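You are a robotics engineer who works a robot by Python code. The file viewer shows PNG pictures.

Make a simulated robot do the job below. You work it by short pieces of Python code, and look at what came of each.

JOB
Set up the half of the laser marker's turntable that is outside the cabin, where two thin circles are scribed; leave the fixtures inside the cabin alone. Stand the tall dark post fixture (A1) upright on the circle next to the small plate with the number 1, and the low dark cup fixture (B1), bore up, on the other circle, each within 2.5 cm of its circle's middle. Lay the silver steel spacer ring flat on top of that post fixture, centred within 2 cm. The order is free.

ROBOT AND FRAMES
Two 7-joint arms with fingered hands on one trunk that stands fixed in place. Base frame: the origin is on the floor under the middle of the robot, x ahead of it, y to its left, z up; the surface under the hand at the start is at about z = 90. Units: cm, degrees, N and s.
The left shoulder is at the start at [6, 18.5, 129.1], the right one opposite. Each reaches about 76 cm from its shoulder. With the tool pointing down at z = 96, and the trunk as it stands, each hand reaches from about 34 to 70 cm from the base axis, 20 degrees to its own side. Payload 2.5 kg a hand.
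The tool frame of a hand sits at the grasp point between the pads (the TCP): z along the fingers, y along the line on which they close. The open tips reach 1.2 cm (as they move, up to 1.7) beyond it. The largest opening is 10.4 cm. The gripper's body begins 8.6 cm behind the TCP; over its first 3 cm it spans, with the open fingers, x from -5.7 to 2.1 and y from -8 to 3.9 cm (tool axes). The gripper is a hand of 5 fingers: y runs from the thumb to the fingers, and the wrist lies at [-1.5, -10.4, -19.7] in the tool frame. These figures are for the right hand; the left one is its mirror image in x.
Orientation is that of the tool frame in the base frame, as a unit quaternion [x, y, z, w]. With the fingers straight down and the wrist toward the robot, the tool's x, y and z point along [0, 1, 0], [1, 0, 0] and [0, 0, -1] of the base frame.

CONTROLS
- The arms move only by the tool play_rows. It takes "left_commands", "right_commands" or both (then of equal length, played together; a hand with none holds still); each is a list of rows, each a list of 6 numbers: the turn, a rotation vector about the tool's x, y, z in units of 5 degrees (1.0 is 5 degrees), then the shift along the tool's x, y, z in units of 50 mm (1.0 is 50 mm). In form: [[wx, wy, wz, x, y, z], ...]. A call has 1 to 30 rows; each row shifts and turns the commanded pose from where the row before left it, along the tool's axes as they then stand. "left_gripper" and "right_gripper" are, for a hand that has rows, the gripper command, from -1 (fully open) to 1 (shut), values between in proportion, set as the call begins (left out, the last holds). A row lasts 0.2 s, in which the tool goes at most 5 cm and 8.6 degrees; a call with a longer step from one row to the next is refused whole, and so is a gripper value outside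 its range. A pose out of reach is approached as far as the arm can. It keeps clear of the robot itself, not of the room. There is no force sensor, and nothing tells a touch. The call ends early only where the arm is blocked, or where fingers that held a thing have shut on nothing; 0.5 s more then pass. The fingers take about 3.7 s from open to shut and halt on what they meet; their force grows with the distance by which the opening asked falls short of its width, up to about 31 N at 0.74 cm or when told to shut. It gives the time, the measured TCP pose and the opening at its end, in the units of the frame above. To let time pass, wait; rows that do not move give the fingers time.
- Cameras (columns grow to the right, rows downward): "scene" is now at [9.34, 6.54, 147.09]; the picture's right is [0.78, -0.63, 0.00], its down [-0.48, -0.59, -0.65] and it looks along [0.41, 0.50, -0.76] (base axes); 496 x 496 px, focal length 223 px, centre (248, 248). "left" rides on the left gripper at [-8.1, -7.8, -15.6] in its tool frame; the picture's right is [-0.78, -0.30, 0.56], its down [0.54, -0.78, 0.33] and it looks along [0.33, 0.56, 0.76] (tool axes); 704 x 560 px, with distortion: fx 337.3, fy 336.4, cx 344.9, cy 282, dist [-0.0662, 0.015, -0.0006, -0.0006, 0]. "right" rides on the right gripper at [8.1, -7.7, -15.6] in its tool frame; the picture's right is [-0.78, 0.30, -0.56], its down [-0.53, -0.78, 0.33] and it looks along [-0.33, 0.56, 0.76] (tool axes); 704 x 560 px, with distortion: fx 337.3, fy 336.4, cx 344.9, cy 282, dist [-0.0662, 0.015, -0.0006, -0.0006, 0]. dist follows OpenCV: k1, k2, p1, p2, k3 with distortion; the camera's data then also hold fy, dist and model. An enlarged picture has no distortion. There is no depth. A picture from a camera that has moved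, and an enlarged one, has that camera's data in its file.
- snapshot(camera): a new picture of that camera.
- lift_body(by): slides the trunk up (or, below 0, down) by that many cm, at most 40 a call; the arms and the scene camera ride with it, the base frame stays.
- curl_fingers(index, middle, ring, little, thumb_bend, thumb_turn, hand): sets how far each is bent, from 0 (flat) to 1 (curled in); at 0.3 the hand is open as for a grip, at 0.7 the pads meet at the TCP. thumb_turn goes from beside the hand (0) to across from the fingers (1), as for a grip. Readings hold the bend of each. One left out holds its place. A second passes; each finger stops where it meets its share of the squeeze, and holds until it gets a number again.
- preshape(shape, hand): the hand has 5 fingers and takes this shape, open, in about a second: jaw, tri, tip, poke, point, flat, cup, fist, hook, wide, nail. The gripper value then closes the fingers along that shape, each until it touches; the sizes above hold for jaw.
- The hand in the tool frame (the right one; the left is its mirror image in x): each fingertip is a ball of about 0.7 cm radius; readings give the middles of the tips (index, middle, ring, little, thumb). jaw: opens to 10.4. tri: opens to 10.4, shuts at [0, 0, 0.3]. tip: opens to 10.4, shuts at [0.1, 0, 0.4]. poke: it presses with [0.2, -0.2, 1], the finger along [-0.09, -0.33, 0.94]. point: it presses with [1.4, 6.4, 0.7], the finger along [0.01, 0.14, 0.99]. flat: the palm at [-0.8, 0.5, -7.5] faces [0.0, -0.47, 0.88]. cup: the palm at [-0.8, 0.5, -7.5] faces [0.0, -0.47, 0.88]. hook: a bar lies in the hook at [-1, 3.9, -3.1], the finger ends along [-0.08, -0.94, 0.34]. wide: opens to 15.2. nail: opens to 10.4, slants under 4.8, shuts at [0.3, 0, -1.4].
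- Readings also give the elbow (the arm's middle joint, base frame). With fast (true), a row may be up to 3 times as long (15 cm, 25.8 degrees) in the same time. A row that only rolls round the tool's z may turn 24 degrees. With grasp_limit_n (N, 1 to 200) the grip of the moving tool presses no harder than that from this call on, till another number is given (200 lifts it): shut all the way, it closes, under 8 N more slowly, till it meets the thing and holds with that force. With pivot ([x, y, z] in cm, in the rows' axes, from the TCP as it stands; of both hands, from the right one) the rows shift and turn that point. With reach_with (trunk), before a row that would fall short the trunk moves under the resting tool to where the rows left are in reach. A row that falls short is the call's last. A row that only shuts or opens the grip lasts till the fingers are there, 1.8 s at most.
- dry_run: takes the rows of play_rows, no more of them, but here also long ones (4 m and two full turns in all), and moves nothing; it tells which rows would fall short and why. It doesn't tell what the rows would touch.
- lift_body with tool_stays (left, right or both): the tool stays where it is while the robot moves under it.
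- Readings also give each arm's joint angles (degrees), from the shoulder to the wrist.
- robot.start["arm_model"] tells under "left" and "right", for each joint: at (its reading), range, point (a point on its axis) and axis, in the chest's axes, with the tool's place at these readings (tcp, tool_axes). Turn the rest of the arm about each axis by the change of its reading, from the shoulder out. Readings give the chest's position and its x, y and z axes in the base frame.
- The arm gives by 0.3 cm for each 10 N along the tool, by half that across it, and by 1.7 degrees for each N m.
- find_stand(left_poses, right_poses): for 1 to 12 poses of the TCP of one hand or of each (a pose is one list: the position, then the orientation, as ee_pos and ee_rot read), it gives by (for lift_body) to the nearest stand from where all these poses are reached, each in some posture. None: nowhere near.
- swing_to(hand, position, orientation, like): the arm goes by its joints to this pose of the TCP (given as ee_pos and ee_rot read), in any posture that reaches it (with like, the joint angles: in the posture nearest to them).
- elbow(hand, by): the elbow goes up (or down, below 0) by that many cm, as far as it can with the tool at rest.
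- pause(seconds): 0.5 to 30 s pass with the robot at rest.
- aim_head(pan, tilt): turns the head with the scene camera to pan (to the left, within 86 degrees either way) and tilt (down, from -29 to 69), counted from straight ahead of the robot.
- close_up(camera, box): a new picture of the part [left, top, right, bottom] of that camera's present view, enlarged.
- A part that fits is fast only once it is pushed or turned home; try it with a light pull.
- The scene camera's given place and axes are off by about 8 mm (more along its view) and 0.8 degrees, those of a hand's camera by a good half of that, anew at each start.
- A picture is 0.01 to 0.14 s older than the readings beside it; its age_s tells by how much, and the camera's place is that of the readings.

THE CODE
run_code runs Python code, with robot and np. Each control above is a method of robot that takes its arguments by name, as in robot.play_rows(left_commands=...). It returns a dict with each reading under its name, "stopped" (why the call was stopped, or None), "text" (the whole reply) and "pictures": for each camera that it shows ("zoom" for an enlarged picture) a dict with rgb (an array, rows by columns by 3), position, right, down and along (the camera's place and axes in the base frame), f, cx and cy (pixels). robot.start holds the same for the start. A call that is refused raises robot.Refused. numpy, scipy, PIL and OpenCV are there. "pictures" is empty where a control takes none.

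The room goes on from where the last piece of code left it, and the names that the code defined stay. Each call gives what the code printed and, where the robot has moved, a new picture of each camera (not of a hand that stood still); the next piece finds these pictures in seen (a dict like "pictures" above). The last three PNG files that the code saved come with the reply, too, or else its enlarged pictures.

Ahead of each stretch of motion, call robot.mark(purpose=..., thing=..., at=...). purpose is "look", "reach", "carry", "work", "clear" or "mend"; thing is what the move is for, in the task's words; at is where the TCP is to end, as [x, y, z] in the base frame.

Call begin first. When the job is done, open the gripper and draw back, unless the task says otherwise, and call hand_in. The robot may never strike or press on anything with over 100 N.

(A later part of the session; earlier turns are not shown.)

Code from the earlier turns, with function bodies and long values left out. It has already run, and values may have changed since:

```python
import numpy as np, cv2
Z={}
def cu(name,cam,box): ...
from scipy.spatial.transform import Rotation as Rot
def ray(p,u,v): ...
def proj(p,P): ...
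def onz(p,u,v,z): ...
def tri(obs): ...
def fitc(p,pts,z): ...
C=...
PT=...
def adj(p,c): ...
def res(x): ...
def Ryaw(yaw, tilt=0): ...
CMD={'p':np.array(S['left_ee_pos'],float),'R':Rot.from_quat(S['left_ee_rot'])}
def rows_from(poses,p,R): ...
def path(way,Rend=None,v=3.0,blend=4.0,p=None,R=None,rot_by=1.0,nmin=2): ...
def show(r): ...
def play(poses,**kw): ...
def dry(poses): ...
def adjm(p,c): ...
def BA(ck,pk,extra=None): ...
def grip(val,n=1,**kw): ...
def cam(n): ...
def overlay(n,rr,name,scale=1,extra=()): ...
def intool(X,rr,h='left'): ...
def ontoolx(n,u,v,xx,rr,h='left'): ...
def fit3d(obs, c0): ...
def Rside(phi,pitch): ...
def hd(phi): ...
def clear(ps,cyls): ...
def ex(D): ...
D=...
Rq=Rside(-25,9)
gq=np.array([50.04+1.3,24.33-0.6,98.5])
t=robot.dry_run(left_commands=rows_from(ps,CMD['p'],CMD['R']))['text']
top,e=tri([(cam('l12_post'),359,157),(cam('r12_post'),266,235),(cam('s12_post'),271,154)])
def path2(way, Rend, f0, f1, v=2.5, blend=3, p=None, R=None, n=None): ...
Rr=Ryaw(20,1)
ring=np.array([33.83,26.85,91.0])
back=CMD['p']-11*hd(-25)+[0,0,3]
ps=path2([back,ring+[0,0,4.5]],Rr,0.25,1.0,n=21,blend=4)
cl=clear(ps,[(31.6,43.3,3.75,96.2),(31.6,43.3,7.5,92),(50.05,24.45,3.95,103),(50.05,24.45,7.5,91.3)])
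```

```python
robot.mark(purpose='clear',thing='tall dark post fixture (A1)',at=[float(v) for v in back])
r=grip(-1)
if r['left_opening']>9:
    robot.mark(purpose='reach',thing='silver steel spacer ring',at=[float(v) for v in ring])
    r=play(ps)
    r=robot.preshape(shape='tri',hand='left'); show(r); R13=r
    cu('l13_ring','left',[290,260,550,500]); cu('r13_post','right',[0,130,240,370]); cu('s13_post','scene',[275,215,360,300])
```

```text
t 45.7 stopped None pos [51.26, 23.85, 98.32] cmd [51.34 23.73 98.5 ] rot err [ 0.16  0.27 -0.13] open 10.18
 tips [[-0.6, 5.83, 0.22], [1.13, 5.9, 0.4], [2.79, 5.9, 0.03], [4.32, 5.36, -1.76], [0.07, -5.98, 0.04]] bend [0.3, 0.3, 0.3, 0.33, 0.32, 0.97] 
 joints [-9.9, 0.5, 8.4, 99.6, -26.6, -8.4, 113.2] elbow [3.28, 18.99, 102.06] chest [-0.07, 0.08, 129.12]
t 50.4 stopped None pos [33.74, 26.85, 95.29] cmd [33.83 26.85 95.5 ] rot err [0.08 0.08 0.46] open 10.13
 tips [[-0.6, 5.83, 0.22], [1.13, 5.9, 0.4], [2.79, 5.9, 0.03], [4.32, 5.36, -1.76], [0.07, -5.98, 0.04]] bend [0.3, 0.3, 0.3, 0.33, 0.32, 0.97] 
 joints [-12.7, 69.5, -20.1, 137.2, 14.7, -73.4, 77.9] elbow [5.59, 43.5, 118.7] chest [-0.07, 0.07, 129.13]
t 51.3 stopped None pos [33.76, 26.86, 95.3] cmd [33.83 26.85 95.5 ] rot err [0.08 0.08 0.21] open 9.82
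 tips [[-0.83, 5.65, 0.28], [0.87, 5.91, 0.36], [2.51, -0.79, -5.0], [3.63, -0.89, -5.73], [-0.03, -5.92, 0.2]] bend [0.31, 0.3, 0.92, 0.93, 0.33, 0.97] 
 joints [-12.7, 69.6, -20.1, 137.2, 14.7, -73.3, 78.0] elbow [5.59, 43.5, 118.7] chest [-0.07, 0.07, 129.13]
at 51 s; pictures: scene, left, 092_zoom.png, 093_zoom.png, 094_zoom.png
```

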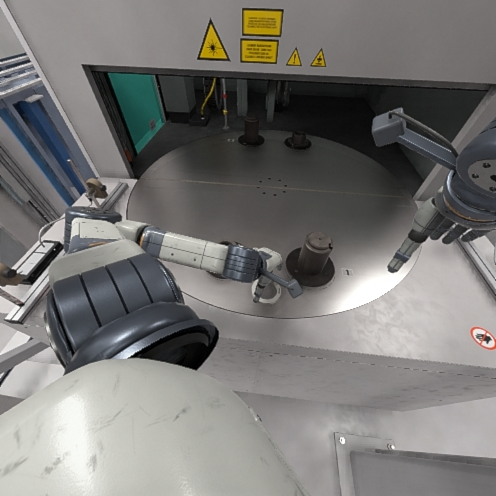

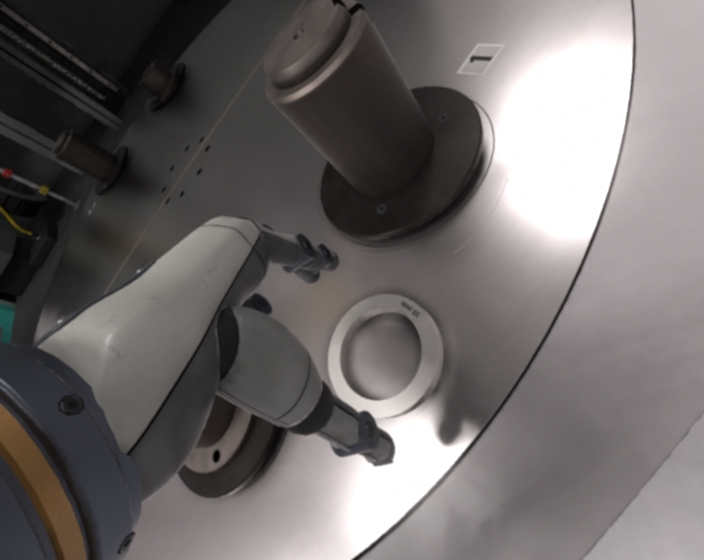

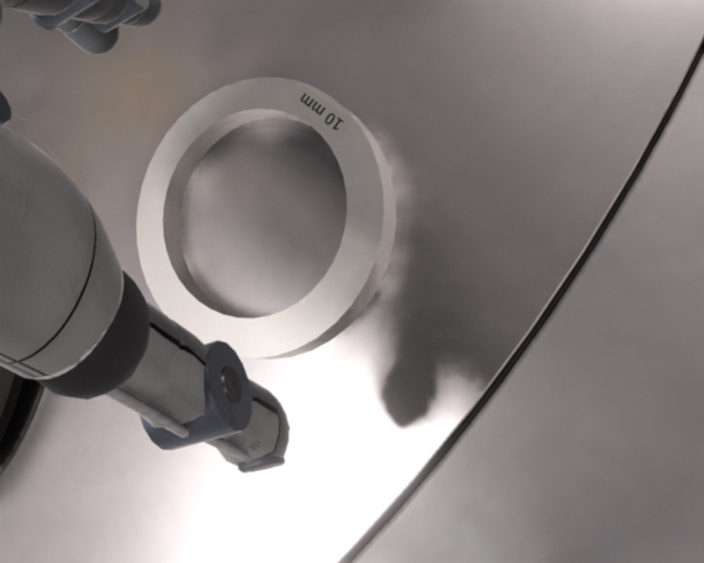

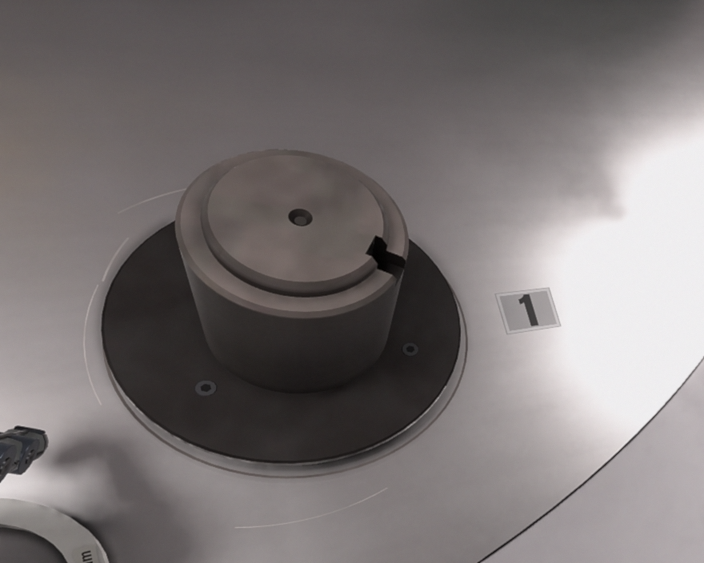

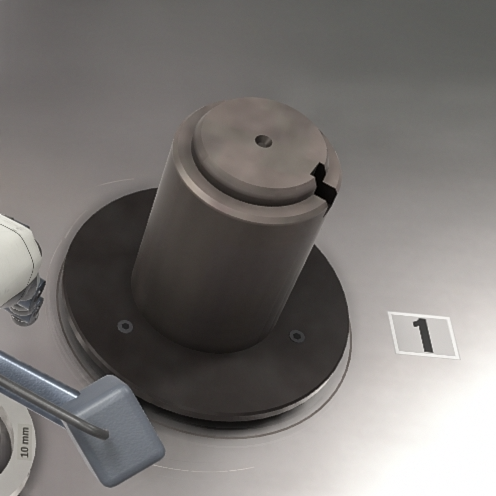

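```python
Z['l13']=seen['left']
ro=[(137,228),(270,77),(384,205),(252,358),(175,120),(352,113)]; ri=[(163,215),(264,108),(347,205),(246,318),(195,138),(318,285)]
print(fitc(cam('l13_ring'),ro,91.0),fitc(cam('l13_ring'),ri,91.0))
C['ring_o']+=[('l13_ring',ro[:5])]; C['ring_i']+=[('l13_ring',ri[:5])]
PT['rl']+=[('l13_ring',321,112),('s13_post',24,443)]
PT['qtop']=[('l13',299,34),('r13_post',300,217),('s13_post',263.5,141)]
PT['q1']=[('l13',380.5,209),('r13_post',205,387),('s13_post',125,326)]
PT['q2']=[('l13',443,118),('r13_post',410,349),('s13_post',297,337)]
CAL,D=BA(['c1','c2','ring_o','ring_i','post_base','post_top','post_sh','boss_ft','sh_top','cup_base','cup_bore','cup_fl','cup_top'],list(PT),ex)
print(fitc(cam('l13_ring'),ro[:5],D['ring_o'][2]),fitc(cam('l13_ring'),ri[:5],D['ring_o'][2]))
print('boss',fitc(cam('r13_post'),[(201,215),(305,297),(240,277),(393,230)],D['qtop'][2]-0.95),'flat',fitc(cam('r13_post'),[(208,212),(290,154),(384,222),(305,282)],D['qtop'][2]))
```

```text
(array([33.78, 26.91,  4.19]), np.float64(0.04)) (array([33.77, 26.91,  3.14]), np.float64(0.01))
cost 39.78837773231284 385
[[ 0.07  0.36 -0.51 -0.53  0.64 -0.37]
 [ 0.14  0.06 -0.53 -0.18  0.22 -0.1 ]
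 [ 0.35  0.22 -0.65 -0.79  0.68  0.24]]
c1 [49.9  24.37 90.1   7.78] [0.14 0.11 0.15 0.04]
c2 [31.82 42.94 90.11  7.77] [0.11 0.14 0.15 0.04]
ring_o [33.77 26.88 91.13  4.18] [0.11 0.11 0.14 0.03]
ring_i [33.77 26.87 91.13  3.12] [0.11 0.11 0.14 0.03]
post_base [62.8  34.57 91.26  7.43] [0.13 0.11 0.14 0.04]
post_top [ 62.78  34.59 103.06   2.87] [0.14 0.1  0.1  0.03]
post_sh [ 62.79  34.56 101.83   3.87] [0.14 0.11 0.11 0.04]
boss_ft [ 62.83  34.62 102.13   3.1 ] [0.14 0.1  0.1  0.07]
sh_top [ 62.83  34.62 102.13   3.75] [0.14 0.11 0.11 0.09]
cup_base [40.28 57.27 91.32  7.49] [0.08 0.12 0.16 0.04]
cup_bore [40.28 57.25 96.33  2.65] [0.08 0.12 0.14 0.04]
cup_fl [40.27 57.27 92.15  5.59] [0.08 0.12 0.16 0.05]
cup_top [40.3  57.26 96.2   3.73] [0.09 0.12 0.14 0.04]
ptop [ 62.83  34.6  103.08] [0.14 0.1  0.1 ]
s1 [57.69 33.97 91.4 ] [0.18 0.13 0.24]
s2 [65.69 30.44 91.52] [0.23 0.13 0.26]
pl1 [57.62 18.09 90.11] [0.16 0.11 0.15]
pl2 [59.99 15.75 90.14] [0.16 0.11 0.16]
pl3 [57.96 13.81 90.12] [0.16 0.1  0.15]
pl4 [55.61 16.16 90.11] [0.16 0.1  0.15]
rl [36.32 24.29 91.12] [0.12 0.1  0.19]
ch [41.44 52.66 92.33] [0.1  0.14 0.2 ]
ch2 [36.19 54.85 92.36] [0.09 0.14 0.18]
h0 [64.57 62.01 90.12] [0.14 0.17 0.15]
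h1 [67.31 58.18 90.13] [0.15 0.16 0.15]
h2 [71.91 57.39 90.12] [0.16 0.16 0.15]
h3 [75.73 60.14 90.12] [0.17 0.17 0.15]
h4 [76.47 64.77 90.12] [0.17 0.18 0.15]
h5 [73.74 68.58 90.12] [0.16 0.19 0.15]
h6 [69.14 69.38 90.12] [0.15 0.2  0.15]
tIP [ 51.35  31.28 102.06] [0.17 0.12 0.16]
qtop [ 50.21  24.68 103.02] [0.16 0.1  0.13]
q1 [45.19 25.88 91.17] [0.16 0.13 0.23]
q2 [51.72 19.81 91.1 ] [0.18 0.11 0.2 ]
(array([33.77, 26.87,  4.17]), np.float64(0.05)) (array([33.77, 26.86,  3.13]), np.float64(0.01))
boss (array([50.36, 24.61,  3.21]), np.float64(0.02)) flat (array([50.24, 24.62,  2.87]), np.float64(0.01))
at 51 s; pictures: none, as the robot has not moved
```

```python
gr=np.array([33.86,26.88,91.15])
robot.mark(purpose='reach',thing='silver steel spacer ring',at=[float(v) for v in gr])
r=play(path([gr],Rr,v=1.2))
r=grip(-0.25,grasp_limit_n=8); R14=r
cu('l14_ring','left',[240,215,520,480]); cu('s14_ring','scene',[236,258,296,318]); cu('r14_ring','right',[0,300,130,430])
```

```text
t 52.8 stopped None pos [33.8, 26.86, 91.1] cmd [33.86 26.88 91.15] rot err [-0.05 -0.11  0.3 ] open 9.81
 tips [[-0.89, 5.6, 0.31], [0.87, 5.91, 0.36], [2.45, -0.78, -5.47], [3.61, -0.93, -6.1], [-0.03, -5.92, 0.2]] bend [0.31, 0.3, 0.95, 0.96, 0.33, 0.97] 
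 joints [-13.6, 63.4, -24.6, 130.2, 7.1, -68.4, 76.8] elbow [4.84, 42.42, 116.17] chest [-0.08, 0.07, 129.13]
t 54.1 stopped None pos [33.81, 26.88, 91.27] cmd [33.86 26.88 91.15] rot err [ 0.3  -0.21  0.3 ] open 7.88
 tips [[-0.85, 4.69, 0.4], [0.93, 4.65, 0.39], [2.54, -0.69, -5.96], [3.66, -0.79, -6.59], [0.09, -4.63, 0.28]] bend [0.39, 0.4, 0.98, 1.0, 0.4, 0.99] 
 joints [-13.5, 63.6, -24.5, 130.3, 7.7, -68.6, 76.7] elbow [4.86, 42.39, 116.14] chest [-0.09, 0.05, 129.13]
at 54 s; pictures: scene, left, 098_zoom.png, 099_zoom.png, 100_zoom.png
```

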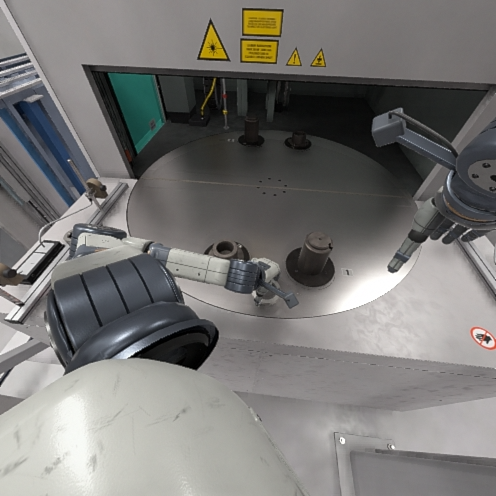

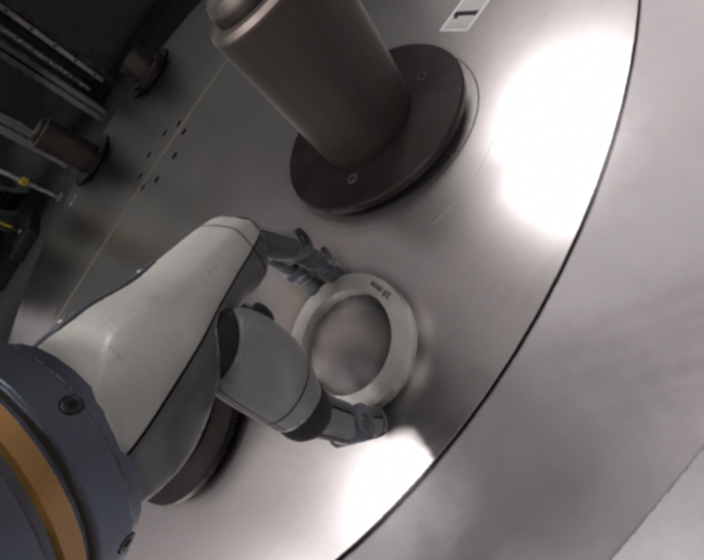

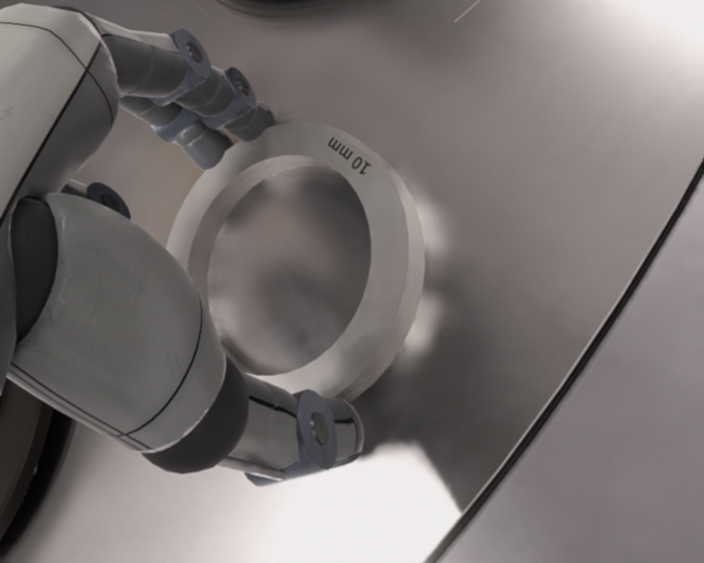

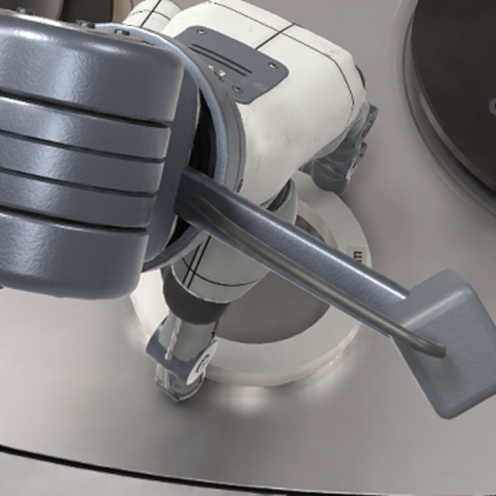

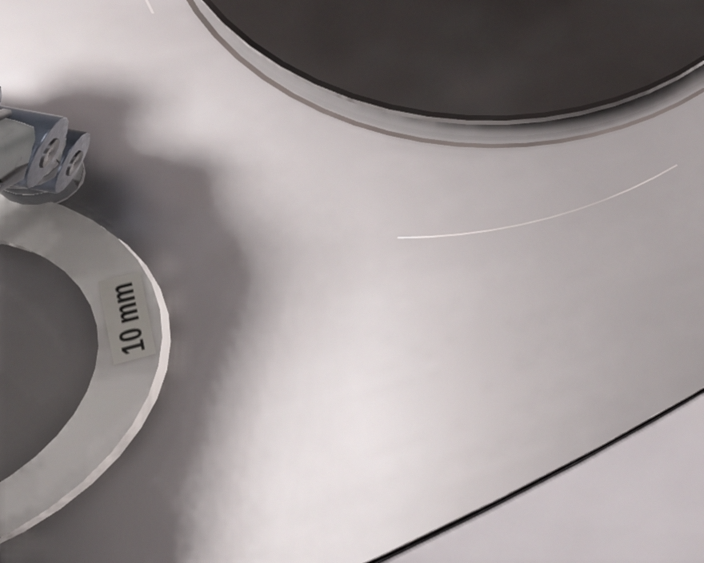

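```python
print(fitc(cam('l14_ring'),[(290,155),(371,255),(270,376),(189,260),(220,190)],91.12))
robot.mark(purpose='carry',thing='silver steel spacer ring',at=[50.22,24.65,103.4])
r=play(path([gr+[0,0,2.6]],Rr,v=0.8)); R15=r
cu('l15_ring','left',[240,215,520,480]); cu('s15_ring','scene',[236,258,296,318])
```

```text
(array([33.93, 26.83,  3.12]), np.float64(0.03))
t 55.6 stopped None pos [33.95, 26.88, 93.58] cmd [33.86 26.88 93.75] rot err [ 0.11 -0.08  0.37] open 7.95
 tips [[-0.9, 4.68, 0.43], [0.9, 4.59, 0.36], [2.52, -0.37, -6.62], [3.67, -0.62, -7.09], [-0.02, -4.64, 0.36]] bend [0.4, 0.4, 1.0, 1.0, 0.39, 0.99] 
 joints [-13.2, 66.7, -21.7, 134.4, 11.7, -71.5, 77.0] elbow [5.23, 43.04, 117.55] chest [-0.06, 0.08, 129.13]
at 56 s; pictures: scene, left, 103_zoom.png, 104_zoom.png
```

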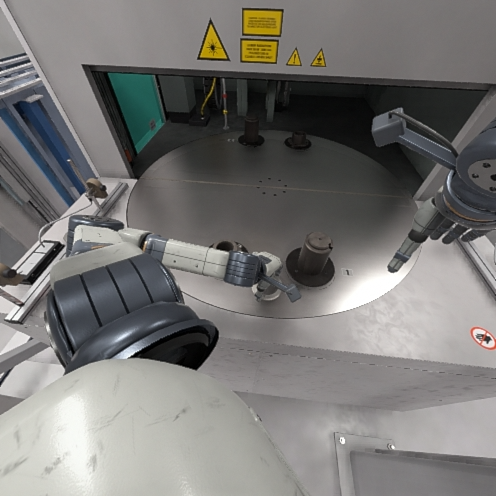

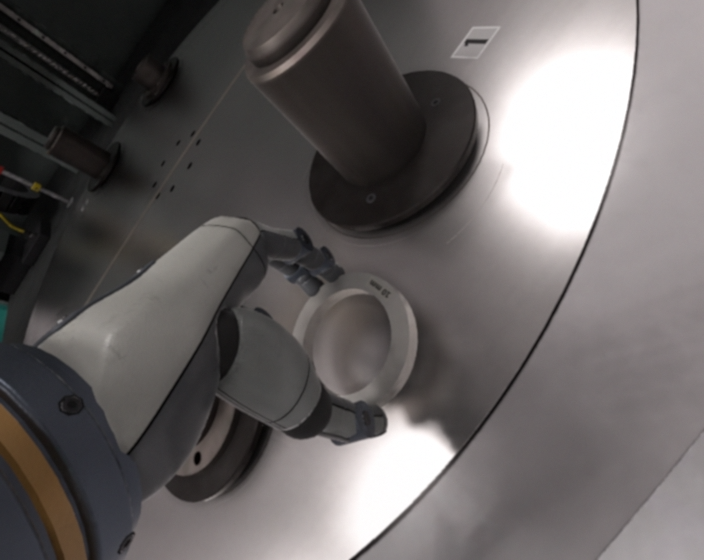

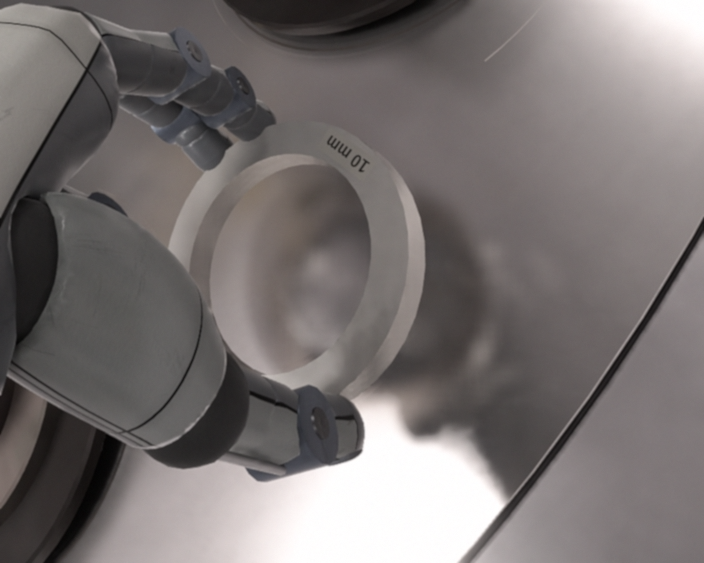

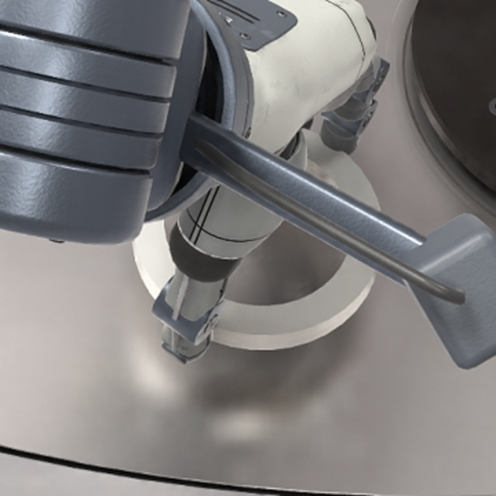

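```python
Rs=Ryaw(5,1); hov=np.array([50.12,24.7,105.25])
ps=path([[37.5,26.3,106.5],hov+[-1,0,1.2],hov],Rs,v=2.2,blend=3,rot_by=0.8)
t=robot.dry_run(left_commands=rows_from(ps,CMD['p'],CMD['R']))['text']; print(len(ps),t)
if 'fall short' not in t:
    robot.mark(purpose='carry',thing='silver steel spacer ring',at=[50.12,24.7,103.4])
    r=play(ps); R16=r
    cu('l16_ring','left',[240,215,520,480]); cu('r16_ring','right',[10,130,190,310]); cu('s16_ring','scene',[290,210,350,270])
```

```text
14 every row is in reach
left fingertips at the last pose, as now bent (base frame): [[54.9, 24.2, 104.8], [54.6, 26.0, 104.8], [49.4, 27.2, 111.7], [49.1, 28.3, 112.2], [45.5, 24.3, 104.8]]
t 58.9 stopped None pos [50.05, 24.8, 105.11] cmd [ 50.12  24.7  105.25] rot err [ 0.28 -0.11  0.06] open 7.93
 tips [[-0.81, 4.55, 0.44], [0.9, 4.59, 0.36], [2.52, -0.37, -6.62], [3.67, -0.62, -7.09], [-0.02, -4.64, 0.36]] bend [0.4, 0.4, 1.0, 1.0, 0.4, 0.99] 
 joints [37.9, 49.1, -29.9, 108.3, 39.1, -83.1, 37.8] elbow [18.5, 38.4, 115.65] chest [-0.05, 0.07, 129.13]
at 59 s; pictures: scene, left, 108_zoom.png, 109_zoom.png, 110_zoom.png
```

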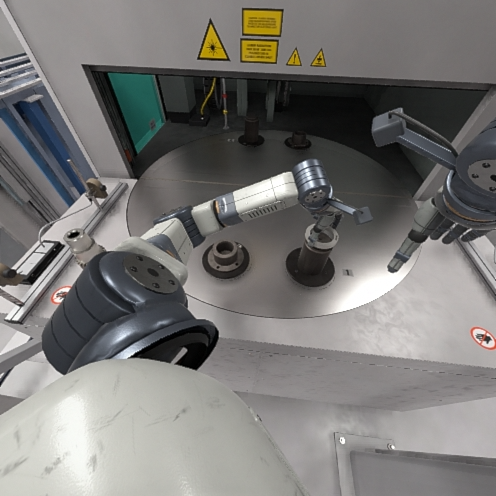

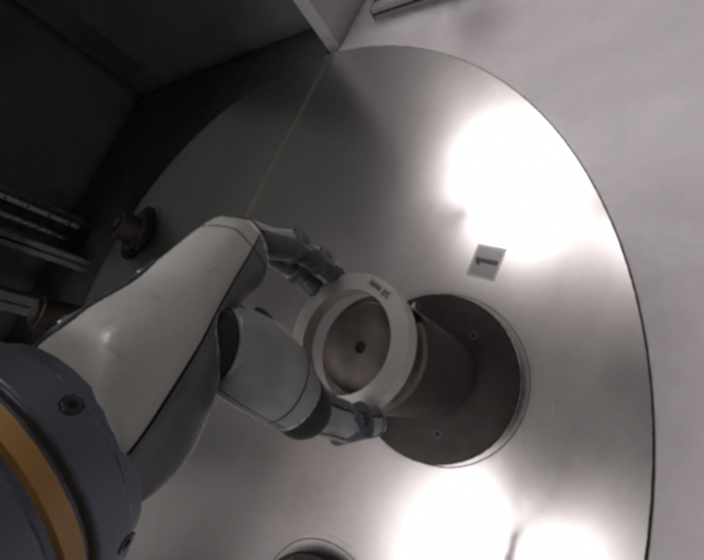

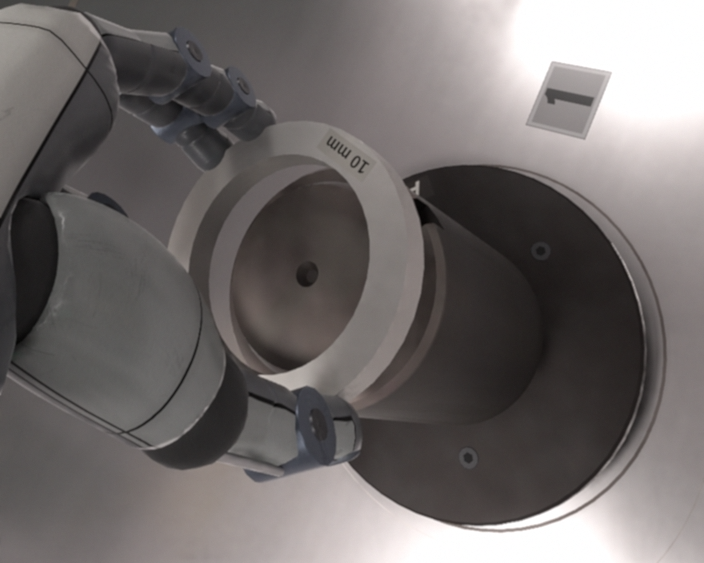

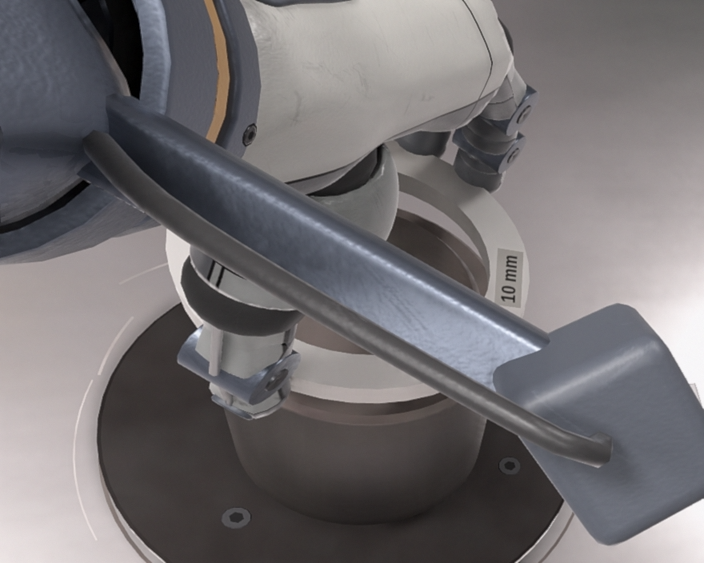

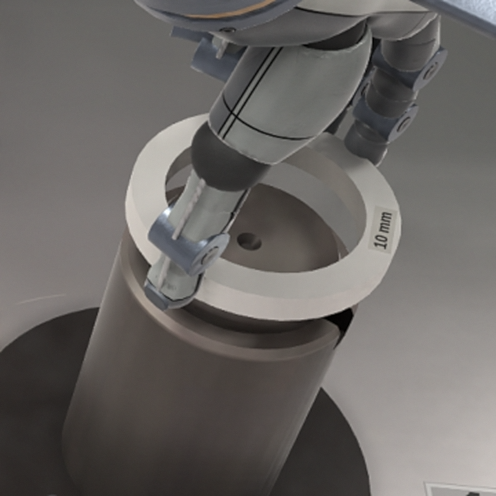

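```python
top,e=tri([(cam('l16_ring'),307,273.5),(cam('s16_ring'),249,241)]); print('top',top,e)
print('label',tri([(cam('l16_ring'),347,154),(cam('s16_ring'),383,231)]),tri([(cam('l16_ring'),347,154),(cam('s16_ring'),383,231),(cam('r16_ring'),509,279)]))
li=[(290,154),(370,250),(270,374),(189,260),(220,189),(340,335)]; si=[(165,185),(366,222),(281,273),(335,165),(235,263)]
for z in (104.8,104.95,105.1): print(z,fitc(cam('l16_ring'),li,z),fitc(cam('s16_ring'),si,z))
for z in (102.9,103.05,103.2): print(z,onz(cam('l16_ring'),307,273.5,z).round(2),onz(cam('s16_ring'),249,241,z).round(2))
cc,nn=fit3d([('l16_ring',li,0,3.12),('s16_ring',si,0,3.12)],[50.2,24.7,105])
overlay('l16_ring',R16,'a.png',2,[(*cc,3.12),(*cc,4.17),(top[0],top[1],top[2],2.87)]); overlay('s16_ring',R16,'b.png',2,[(*cc,3.12),(*cc,4.17),(top[0],top[1],top[2],2.87)])
```

```text
top [ 50.14  24.75 103.14] [0.08, 0.08]
label (array([ 52.18,  21.65, 104.85]), [0.08, 0.08]) (array([ 52.05,  21.55, 105.01]), [0.11, 0.05, 0.07])
104.8 (array([50.37, 24.98,  3.2 ]), np.float64(0.03)) (array([50.35, 24.79,  3.12]), np.float64(0.04))
104.95 (array([50.3 , 24.89,  3.17]), np.float64(0.03)) (array([50.2 , 24.72,  3.11]), np.float64(0.04))
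105.1 (array([50.23, 24.81,  3.14]), np.float64(0.03)) (array([50.06, 24.66,  3.1 ]), np.float64(0.04))
102.9 [ 50.27  24.96 102.9 ] [ 50.32  24.77 102.9 ]
103.05 [ 50.21  24.88 103.05] [ 50.18  24.7  103.05]
103.2 [ 50.14  24.8  103.2 ] [ 50.04  24.64 103.2 ]
centre [ 50.3   24.85 104.92] axis [-0.01 -0.03  1.  ] tilt 1.8 res 0.1
at 59 s; pictures: a.png, b.png
```

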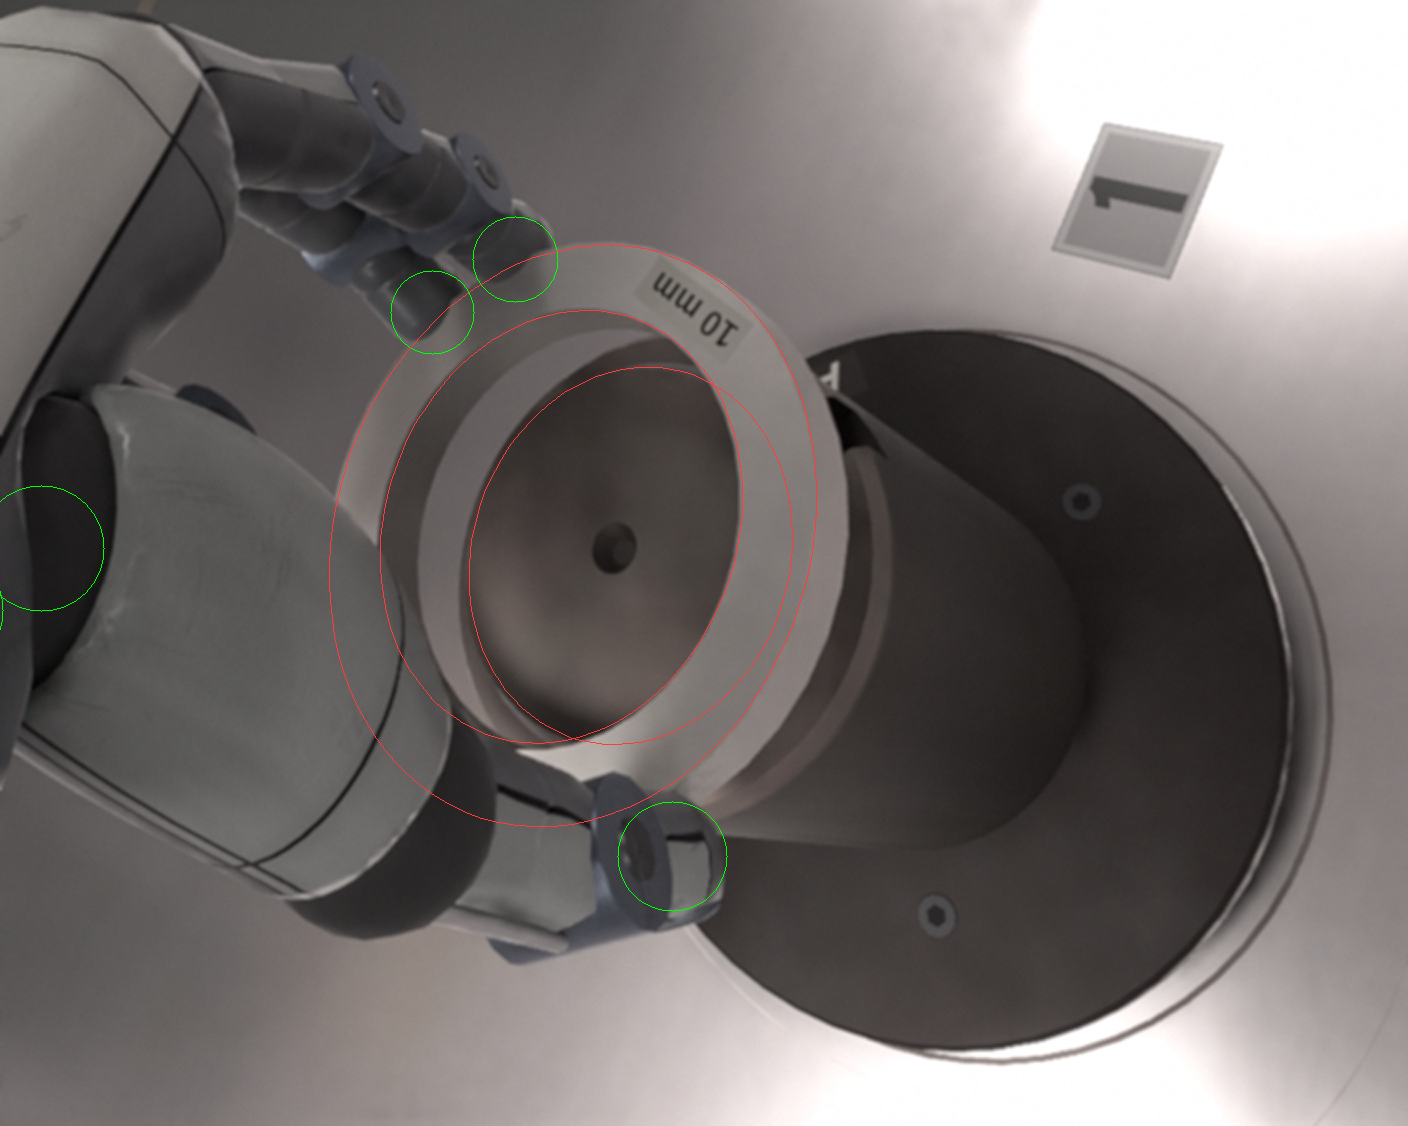

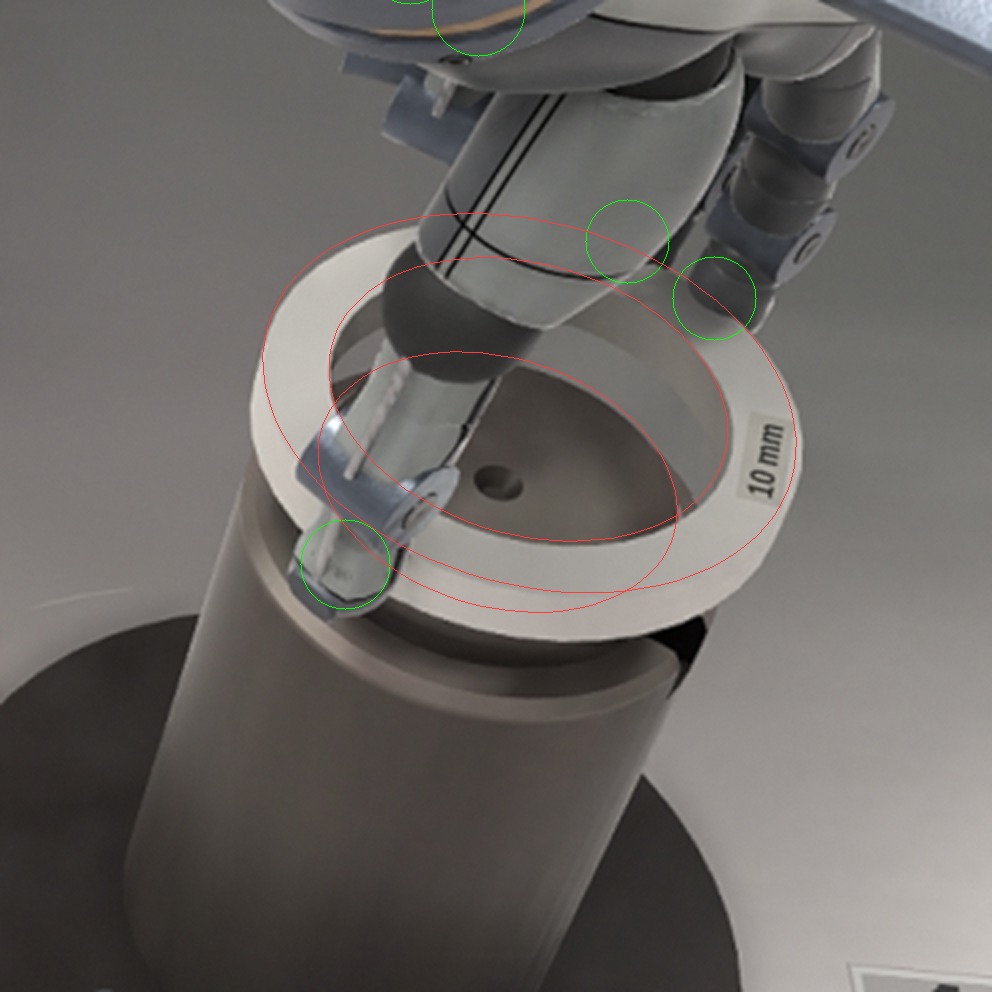

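```python
robot.mark(purpose='carry',thing='silver steel spacer ring',at=[50.08,24.72,103.95])
r=play(path([[50.08,24.72,103.95]],Rs,v=0.4)); R17=r
cu('l17_ring','left',[240,215,520,480]); cu('r17_ring','right',[10,130,190,310]); cu('s17_ring','scene',[290,210,350,270])
```

```text
t 60.4 stopped None pos [50.14, 24.7, 103.64] cmd [ 50.08  24.72 103.95] rot err [ 0.19 -0.03 -0.11] open 7.98
 tips [[-0.81, 4.55, 0.44], [0.9, 4.59, 0.36], [2.52, -0.37, -6.62], [3.67, -0.62, -7.09], [-0.02, -4.64, 0.36]] bend [0.4, 0.4, 1.0, 1.0, 0.39, 0.99] 
 joints [35.8, 49.2, -30.2, 108.0, 37.8, -80.9, 38.1] elbow [18.04, 38.33, 114.99] chest [-0.06, 0.08, 129.13]
at 60 s; pictures: scene, left, 113_zoom.png, 114_zoom.png, 115_zoom.png
```

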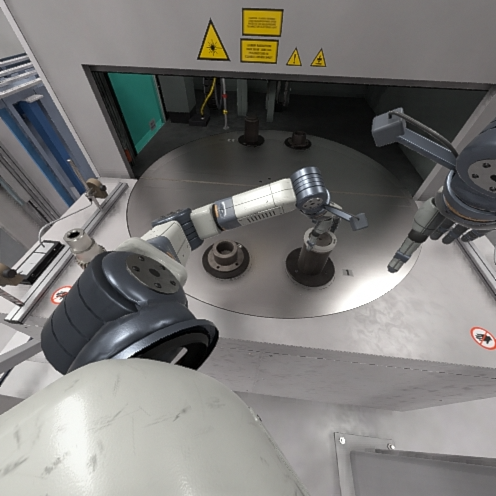

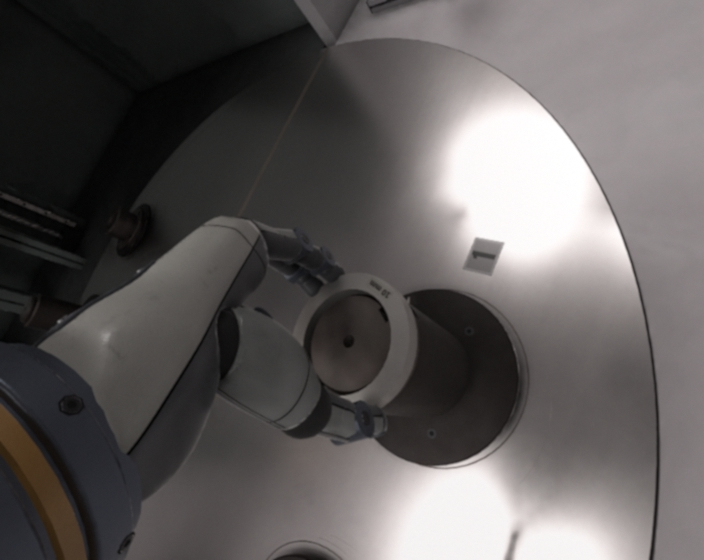

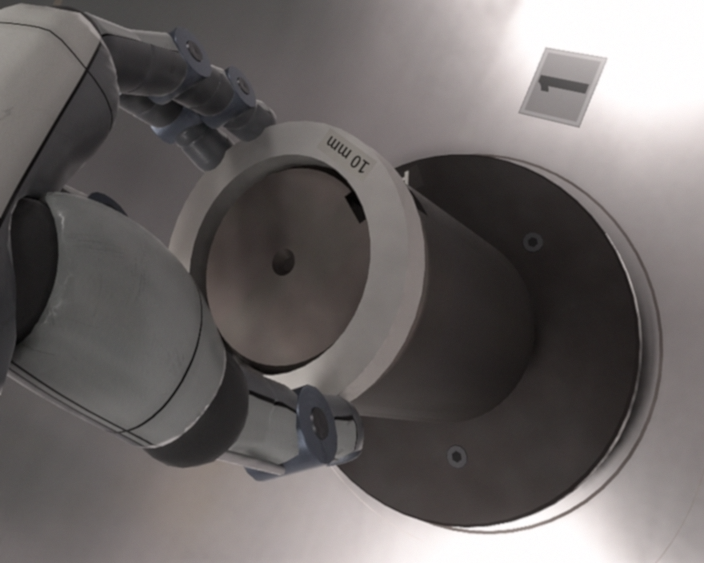

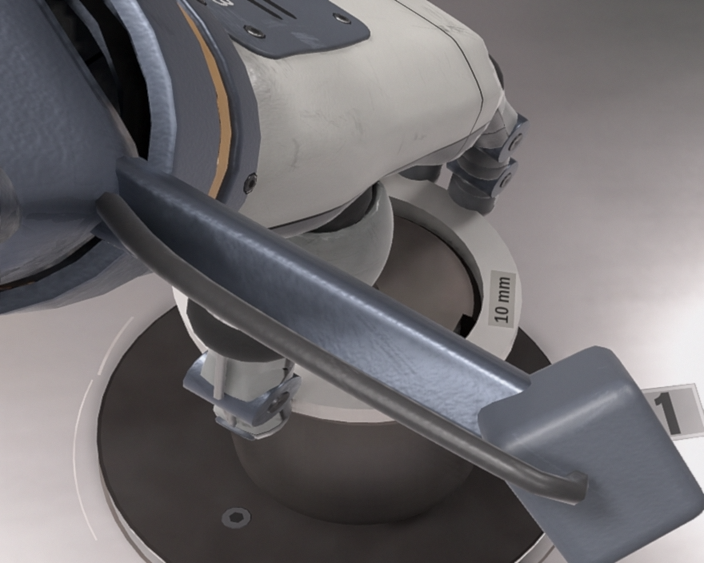

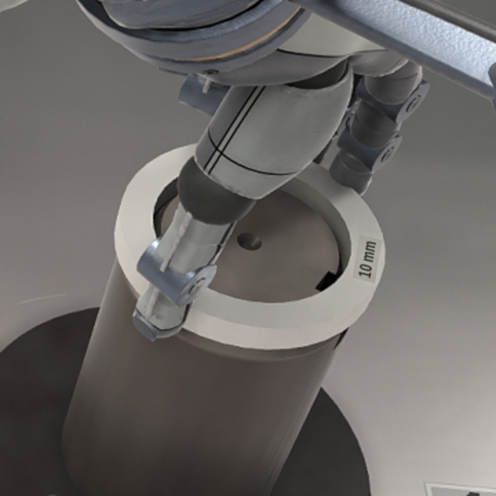

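```python
robot.mark(purpose='carry',thing='silver steel spacer ring',at=[50.05,24.72,103.3])
r=play(path([[50.05,24.72,103.3]],Rs,v=0.3)); R18=r
cu('l18_ring','left',[240,215,520,480]); cu('s18_ring','scene',[290,210,350,270])
```

```text
t 61.2 stopped None pos [50.08, 24.68, 103.29] cmd [ 50.05  24.72 103.3 ] rot err [ 0.11 -0.12  0.06] open 7.98
 tips [[-0.81, 4.55, 0.44], [0.9, 4.59, 0.36], [2.52, -0.37, -6.62], [3.67, -0.62, -7.09], [-0.02, -4.64, 0.36]] bend [0.4, 0.4, 1.0, 1.0, 0.39, 0.99] 
 joints [35.2, 49.0, -30.3, 107.7, 37.3, -80.0, 38.2] elbow [18.08, 38.3, 114.89] chest [-0.08, 0.06, 129.14]
at 61 s; pictures: scene, left, 118_zoom.png, 119_zoom.png
```

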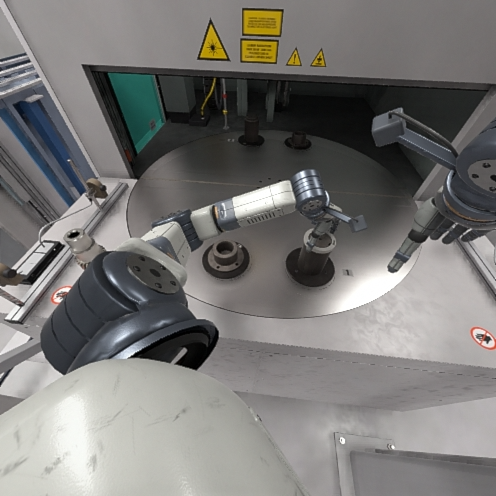

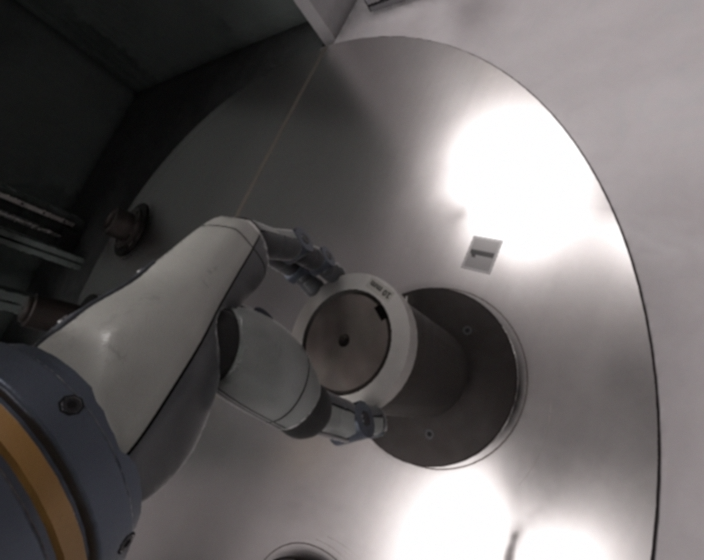

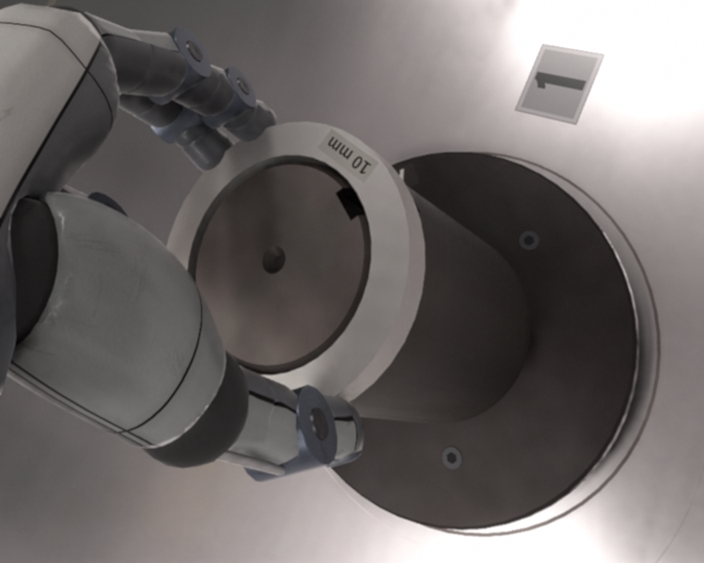

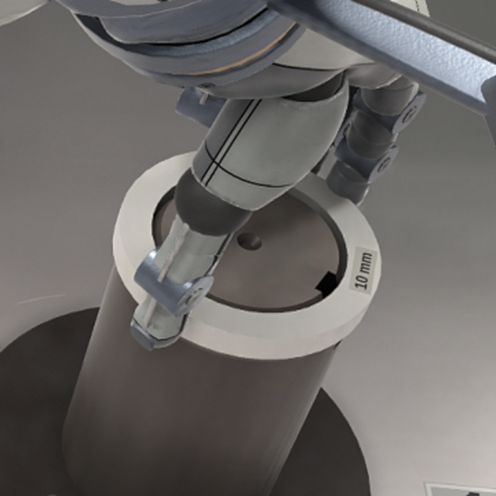

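```python
end=np.array([47,35,115.])
ps=[(CMD['p'],Rs)]*4+path([CMD['p']+[0,0,6],end],Rs,v=3,blend=3)
t=robot.dry_run(left_commands=rows_from(ps,CMD['p'],CMD['R']))['text']; print(len(ps),t)
if 'fall short' not in t:
    robot.mark(purpose='clear',thing='silver steel spacer ring',at=[float(v) for v in end])
    r=play(ps,left_gripper=-1)
    cu('r19','right',[0,130,240,370]); cu('s19_post','scene',[275,215,360,300]); cu('s19_cup','scene',[190,222,266,298])
```

```text
12 every row is in reach
left fingertips at the last pose, as now bent (base frame): [[51.7, 34.5, 114.6], [51.6, 36.3, 114.6], [46.3, 37.5, 121.5], [46.0, 38.7, 122.0], [42.5, 34.6, 114.5]]
t 65.2 stopped None pos [47.13, 35.13, 114.88] cmd [ 47.  35. 115.] rot err [ 0.11 -0.12  0.06] open 10.41
 tips [[-0.89, 5.89, 0.32], [0.91, 5.94, 0.38], [2.49, -0.7, -5.45], [3.58, -0.8, -6.12], [0.08, -6.06, 0.24]] bend [0.3, 0.3, 0.95, 0.96, 0.3, 0.97] 
 joints [40.1, 66.5, -15.3, 105.9, 61.0, -86.2, 24.8] elbow [14.68, 42.94, 121.73] chest [-0.08, 0.07, 129.12]
at 65 s; pictures: scene, left, 123_zoom.png, 124_zoom.png, 125_zoom.png
```

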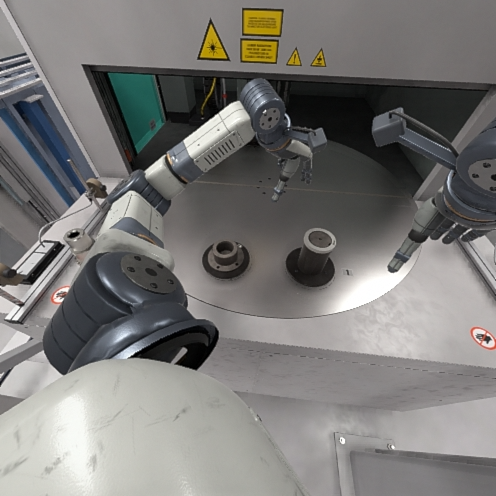

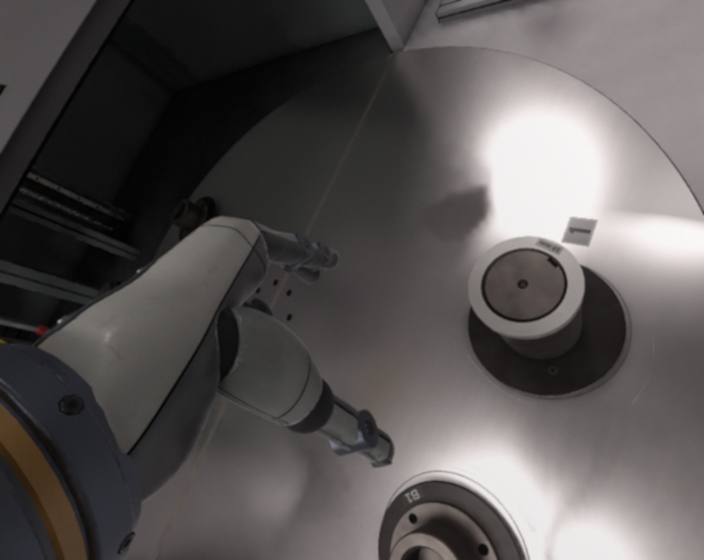

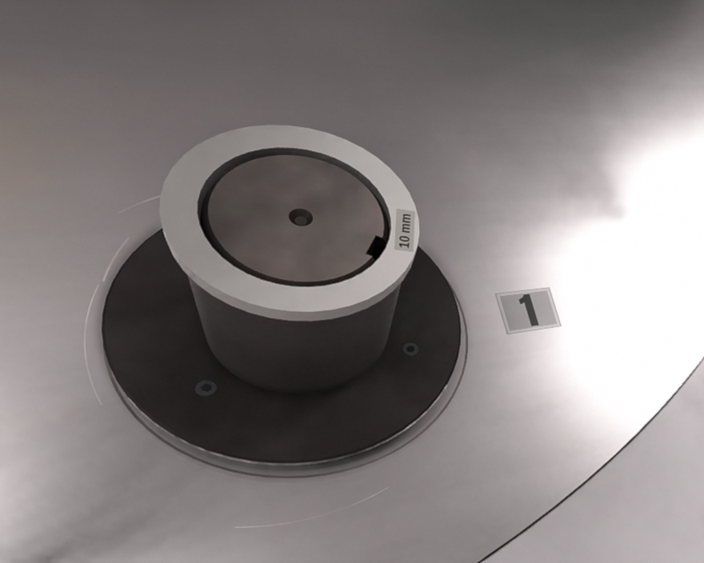

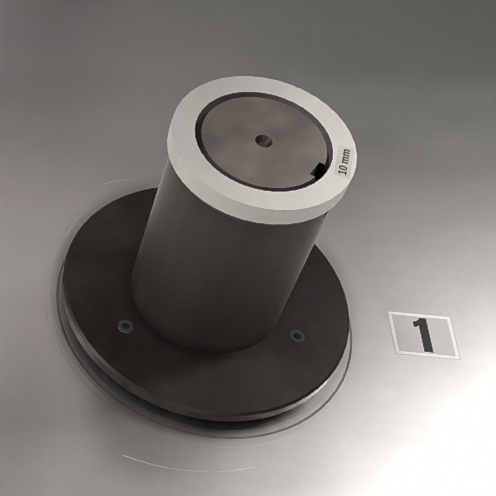

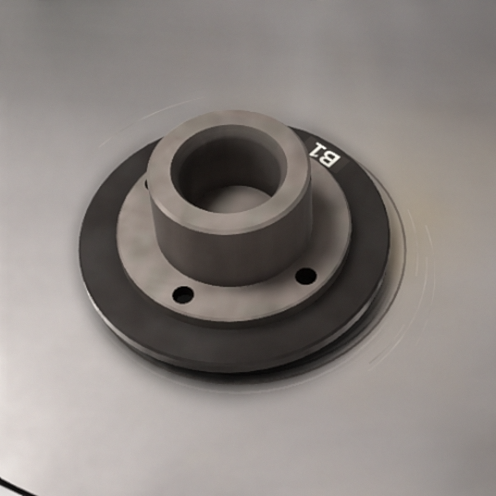

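```python
a,e=fitc(cam('s19_cup'),[(79,248),(390,235),(236,363),(120,165),(345,155)],91.3); print('cup',a,e,'off',np.linalg.norm(a[:2]-D['c2'][:2]).round(2))
b,e=fitc(cam('s19_cup'),[(170,170),(230,125),(288,167),(228,213)],96.3); print('bore',b,e)
top,e=tri([(cam('r19'),300,217),(cam('s19_post'),263.5,141)]); print('post',top,'off',np.linalg.norm(top[:2]-D['c1'][:2]).round(2))
cc,nn=fit3d([('r19',[(197,208),(283,147),(391,225),(305,287)],0,3.12),('s19_post',[(194,130),(250,91),(333,152),(276,192)],0,3.12)],top); print('ring off',np.linalg.norm(cc[:2]-top[:2]).round(2))
```

```text
cup [31.37 43.22  7.42] 0.1 off 0.53
bore [31.4  43.16  2.66] 0.03
post [ 50.19  24.67 103.03] off 0.41
centre [ 50.19  24.71 103.09] axis [-0.043  0.022  0.999] tilt 2.8 res 0.07
ring off 0.04
at 65 s; pictures: none, as the robot has not moved
```

Request:
hand_in()

```text
Handed in.
```

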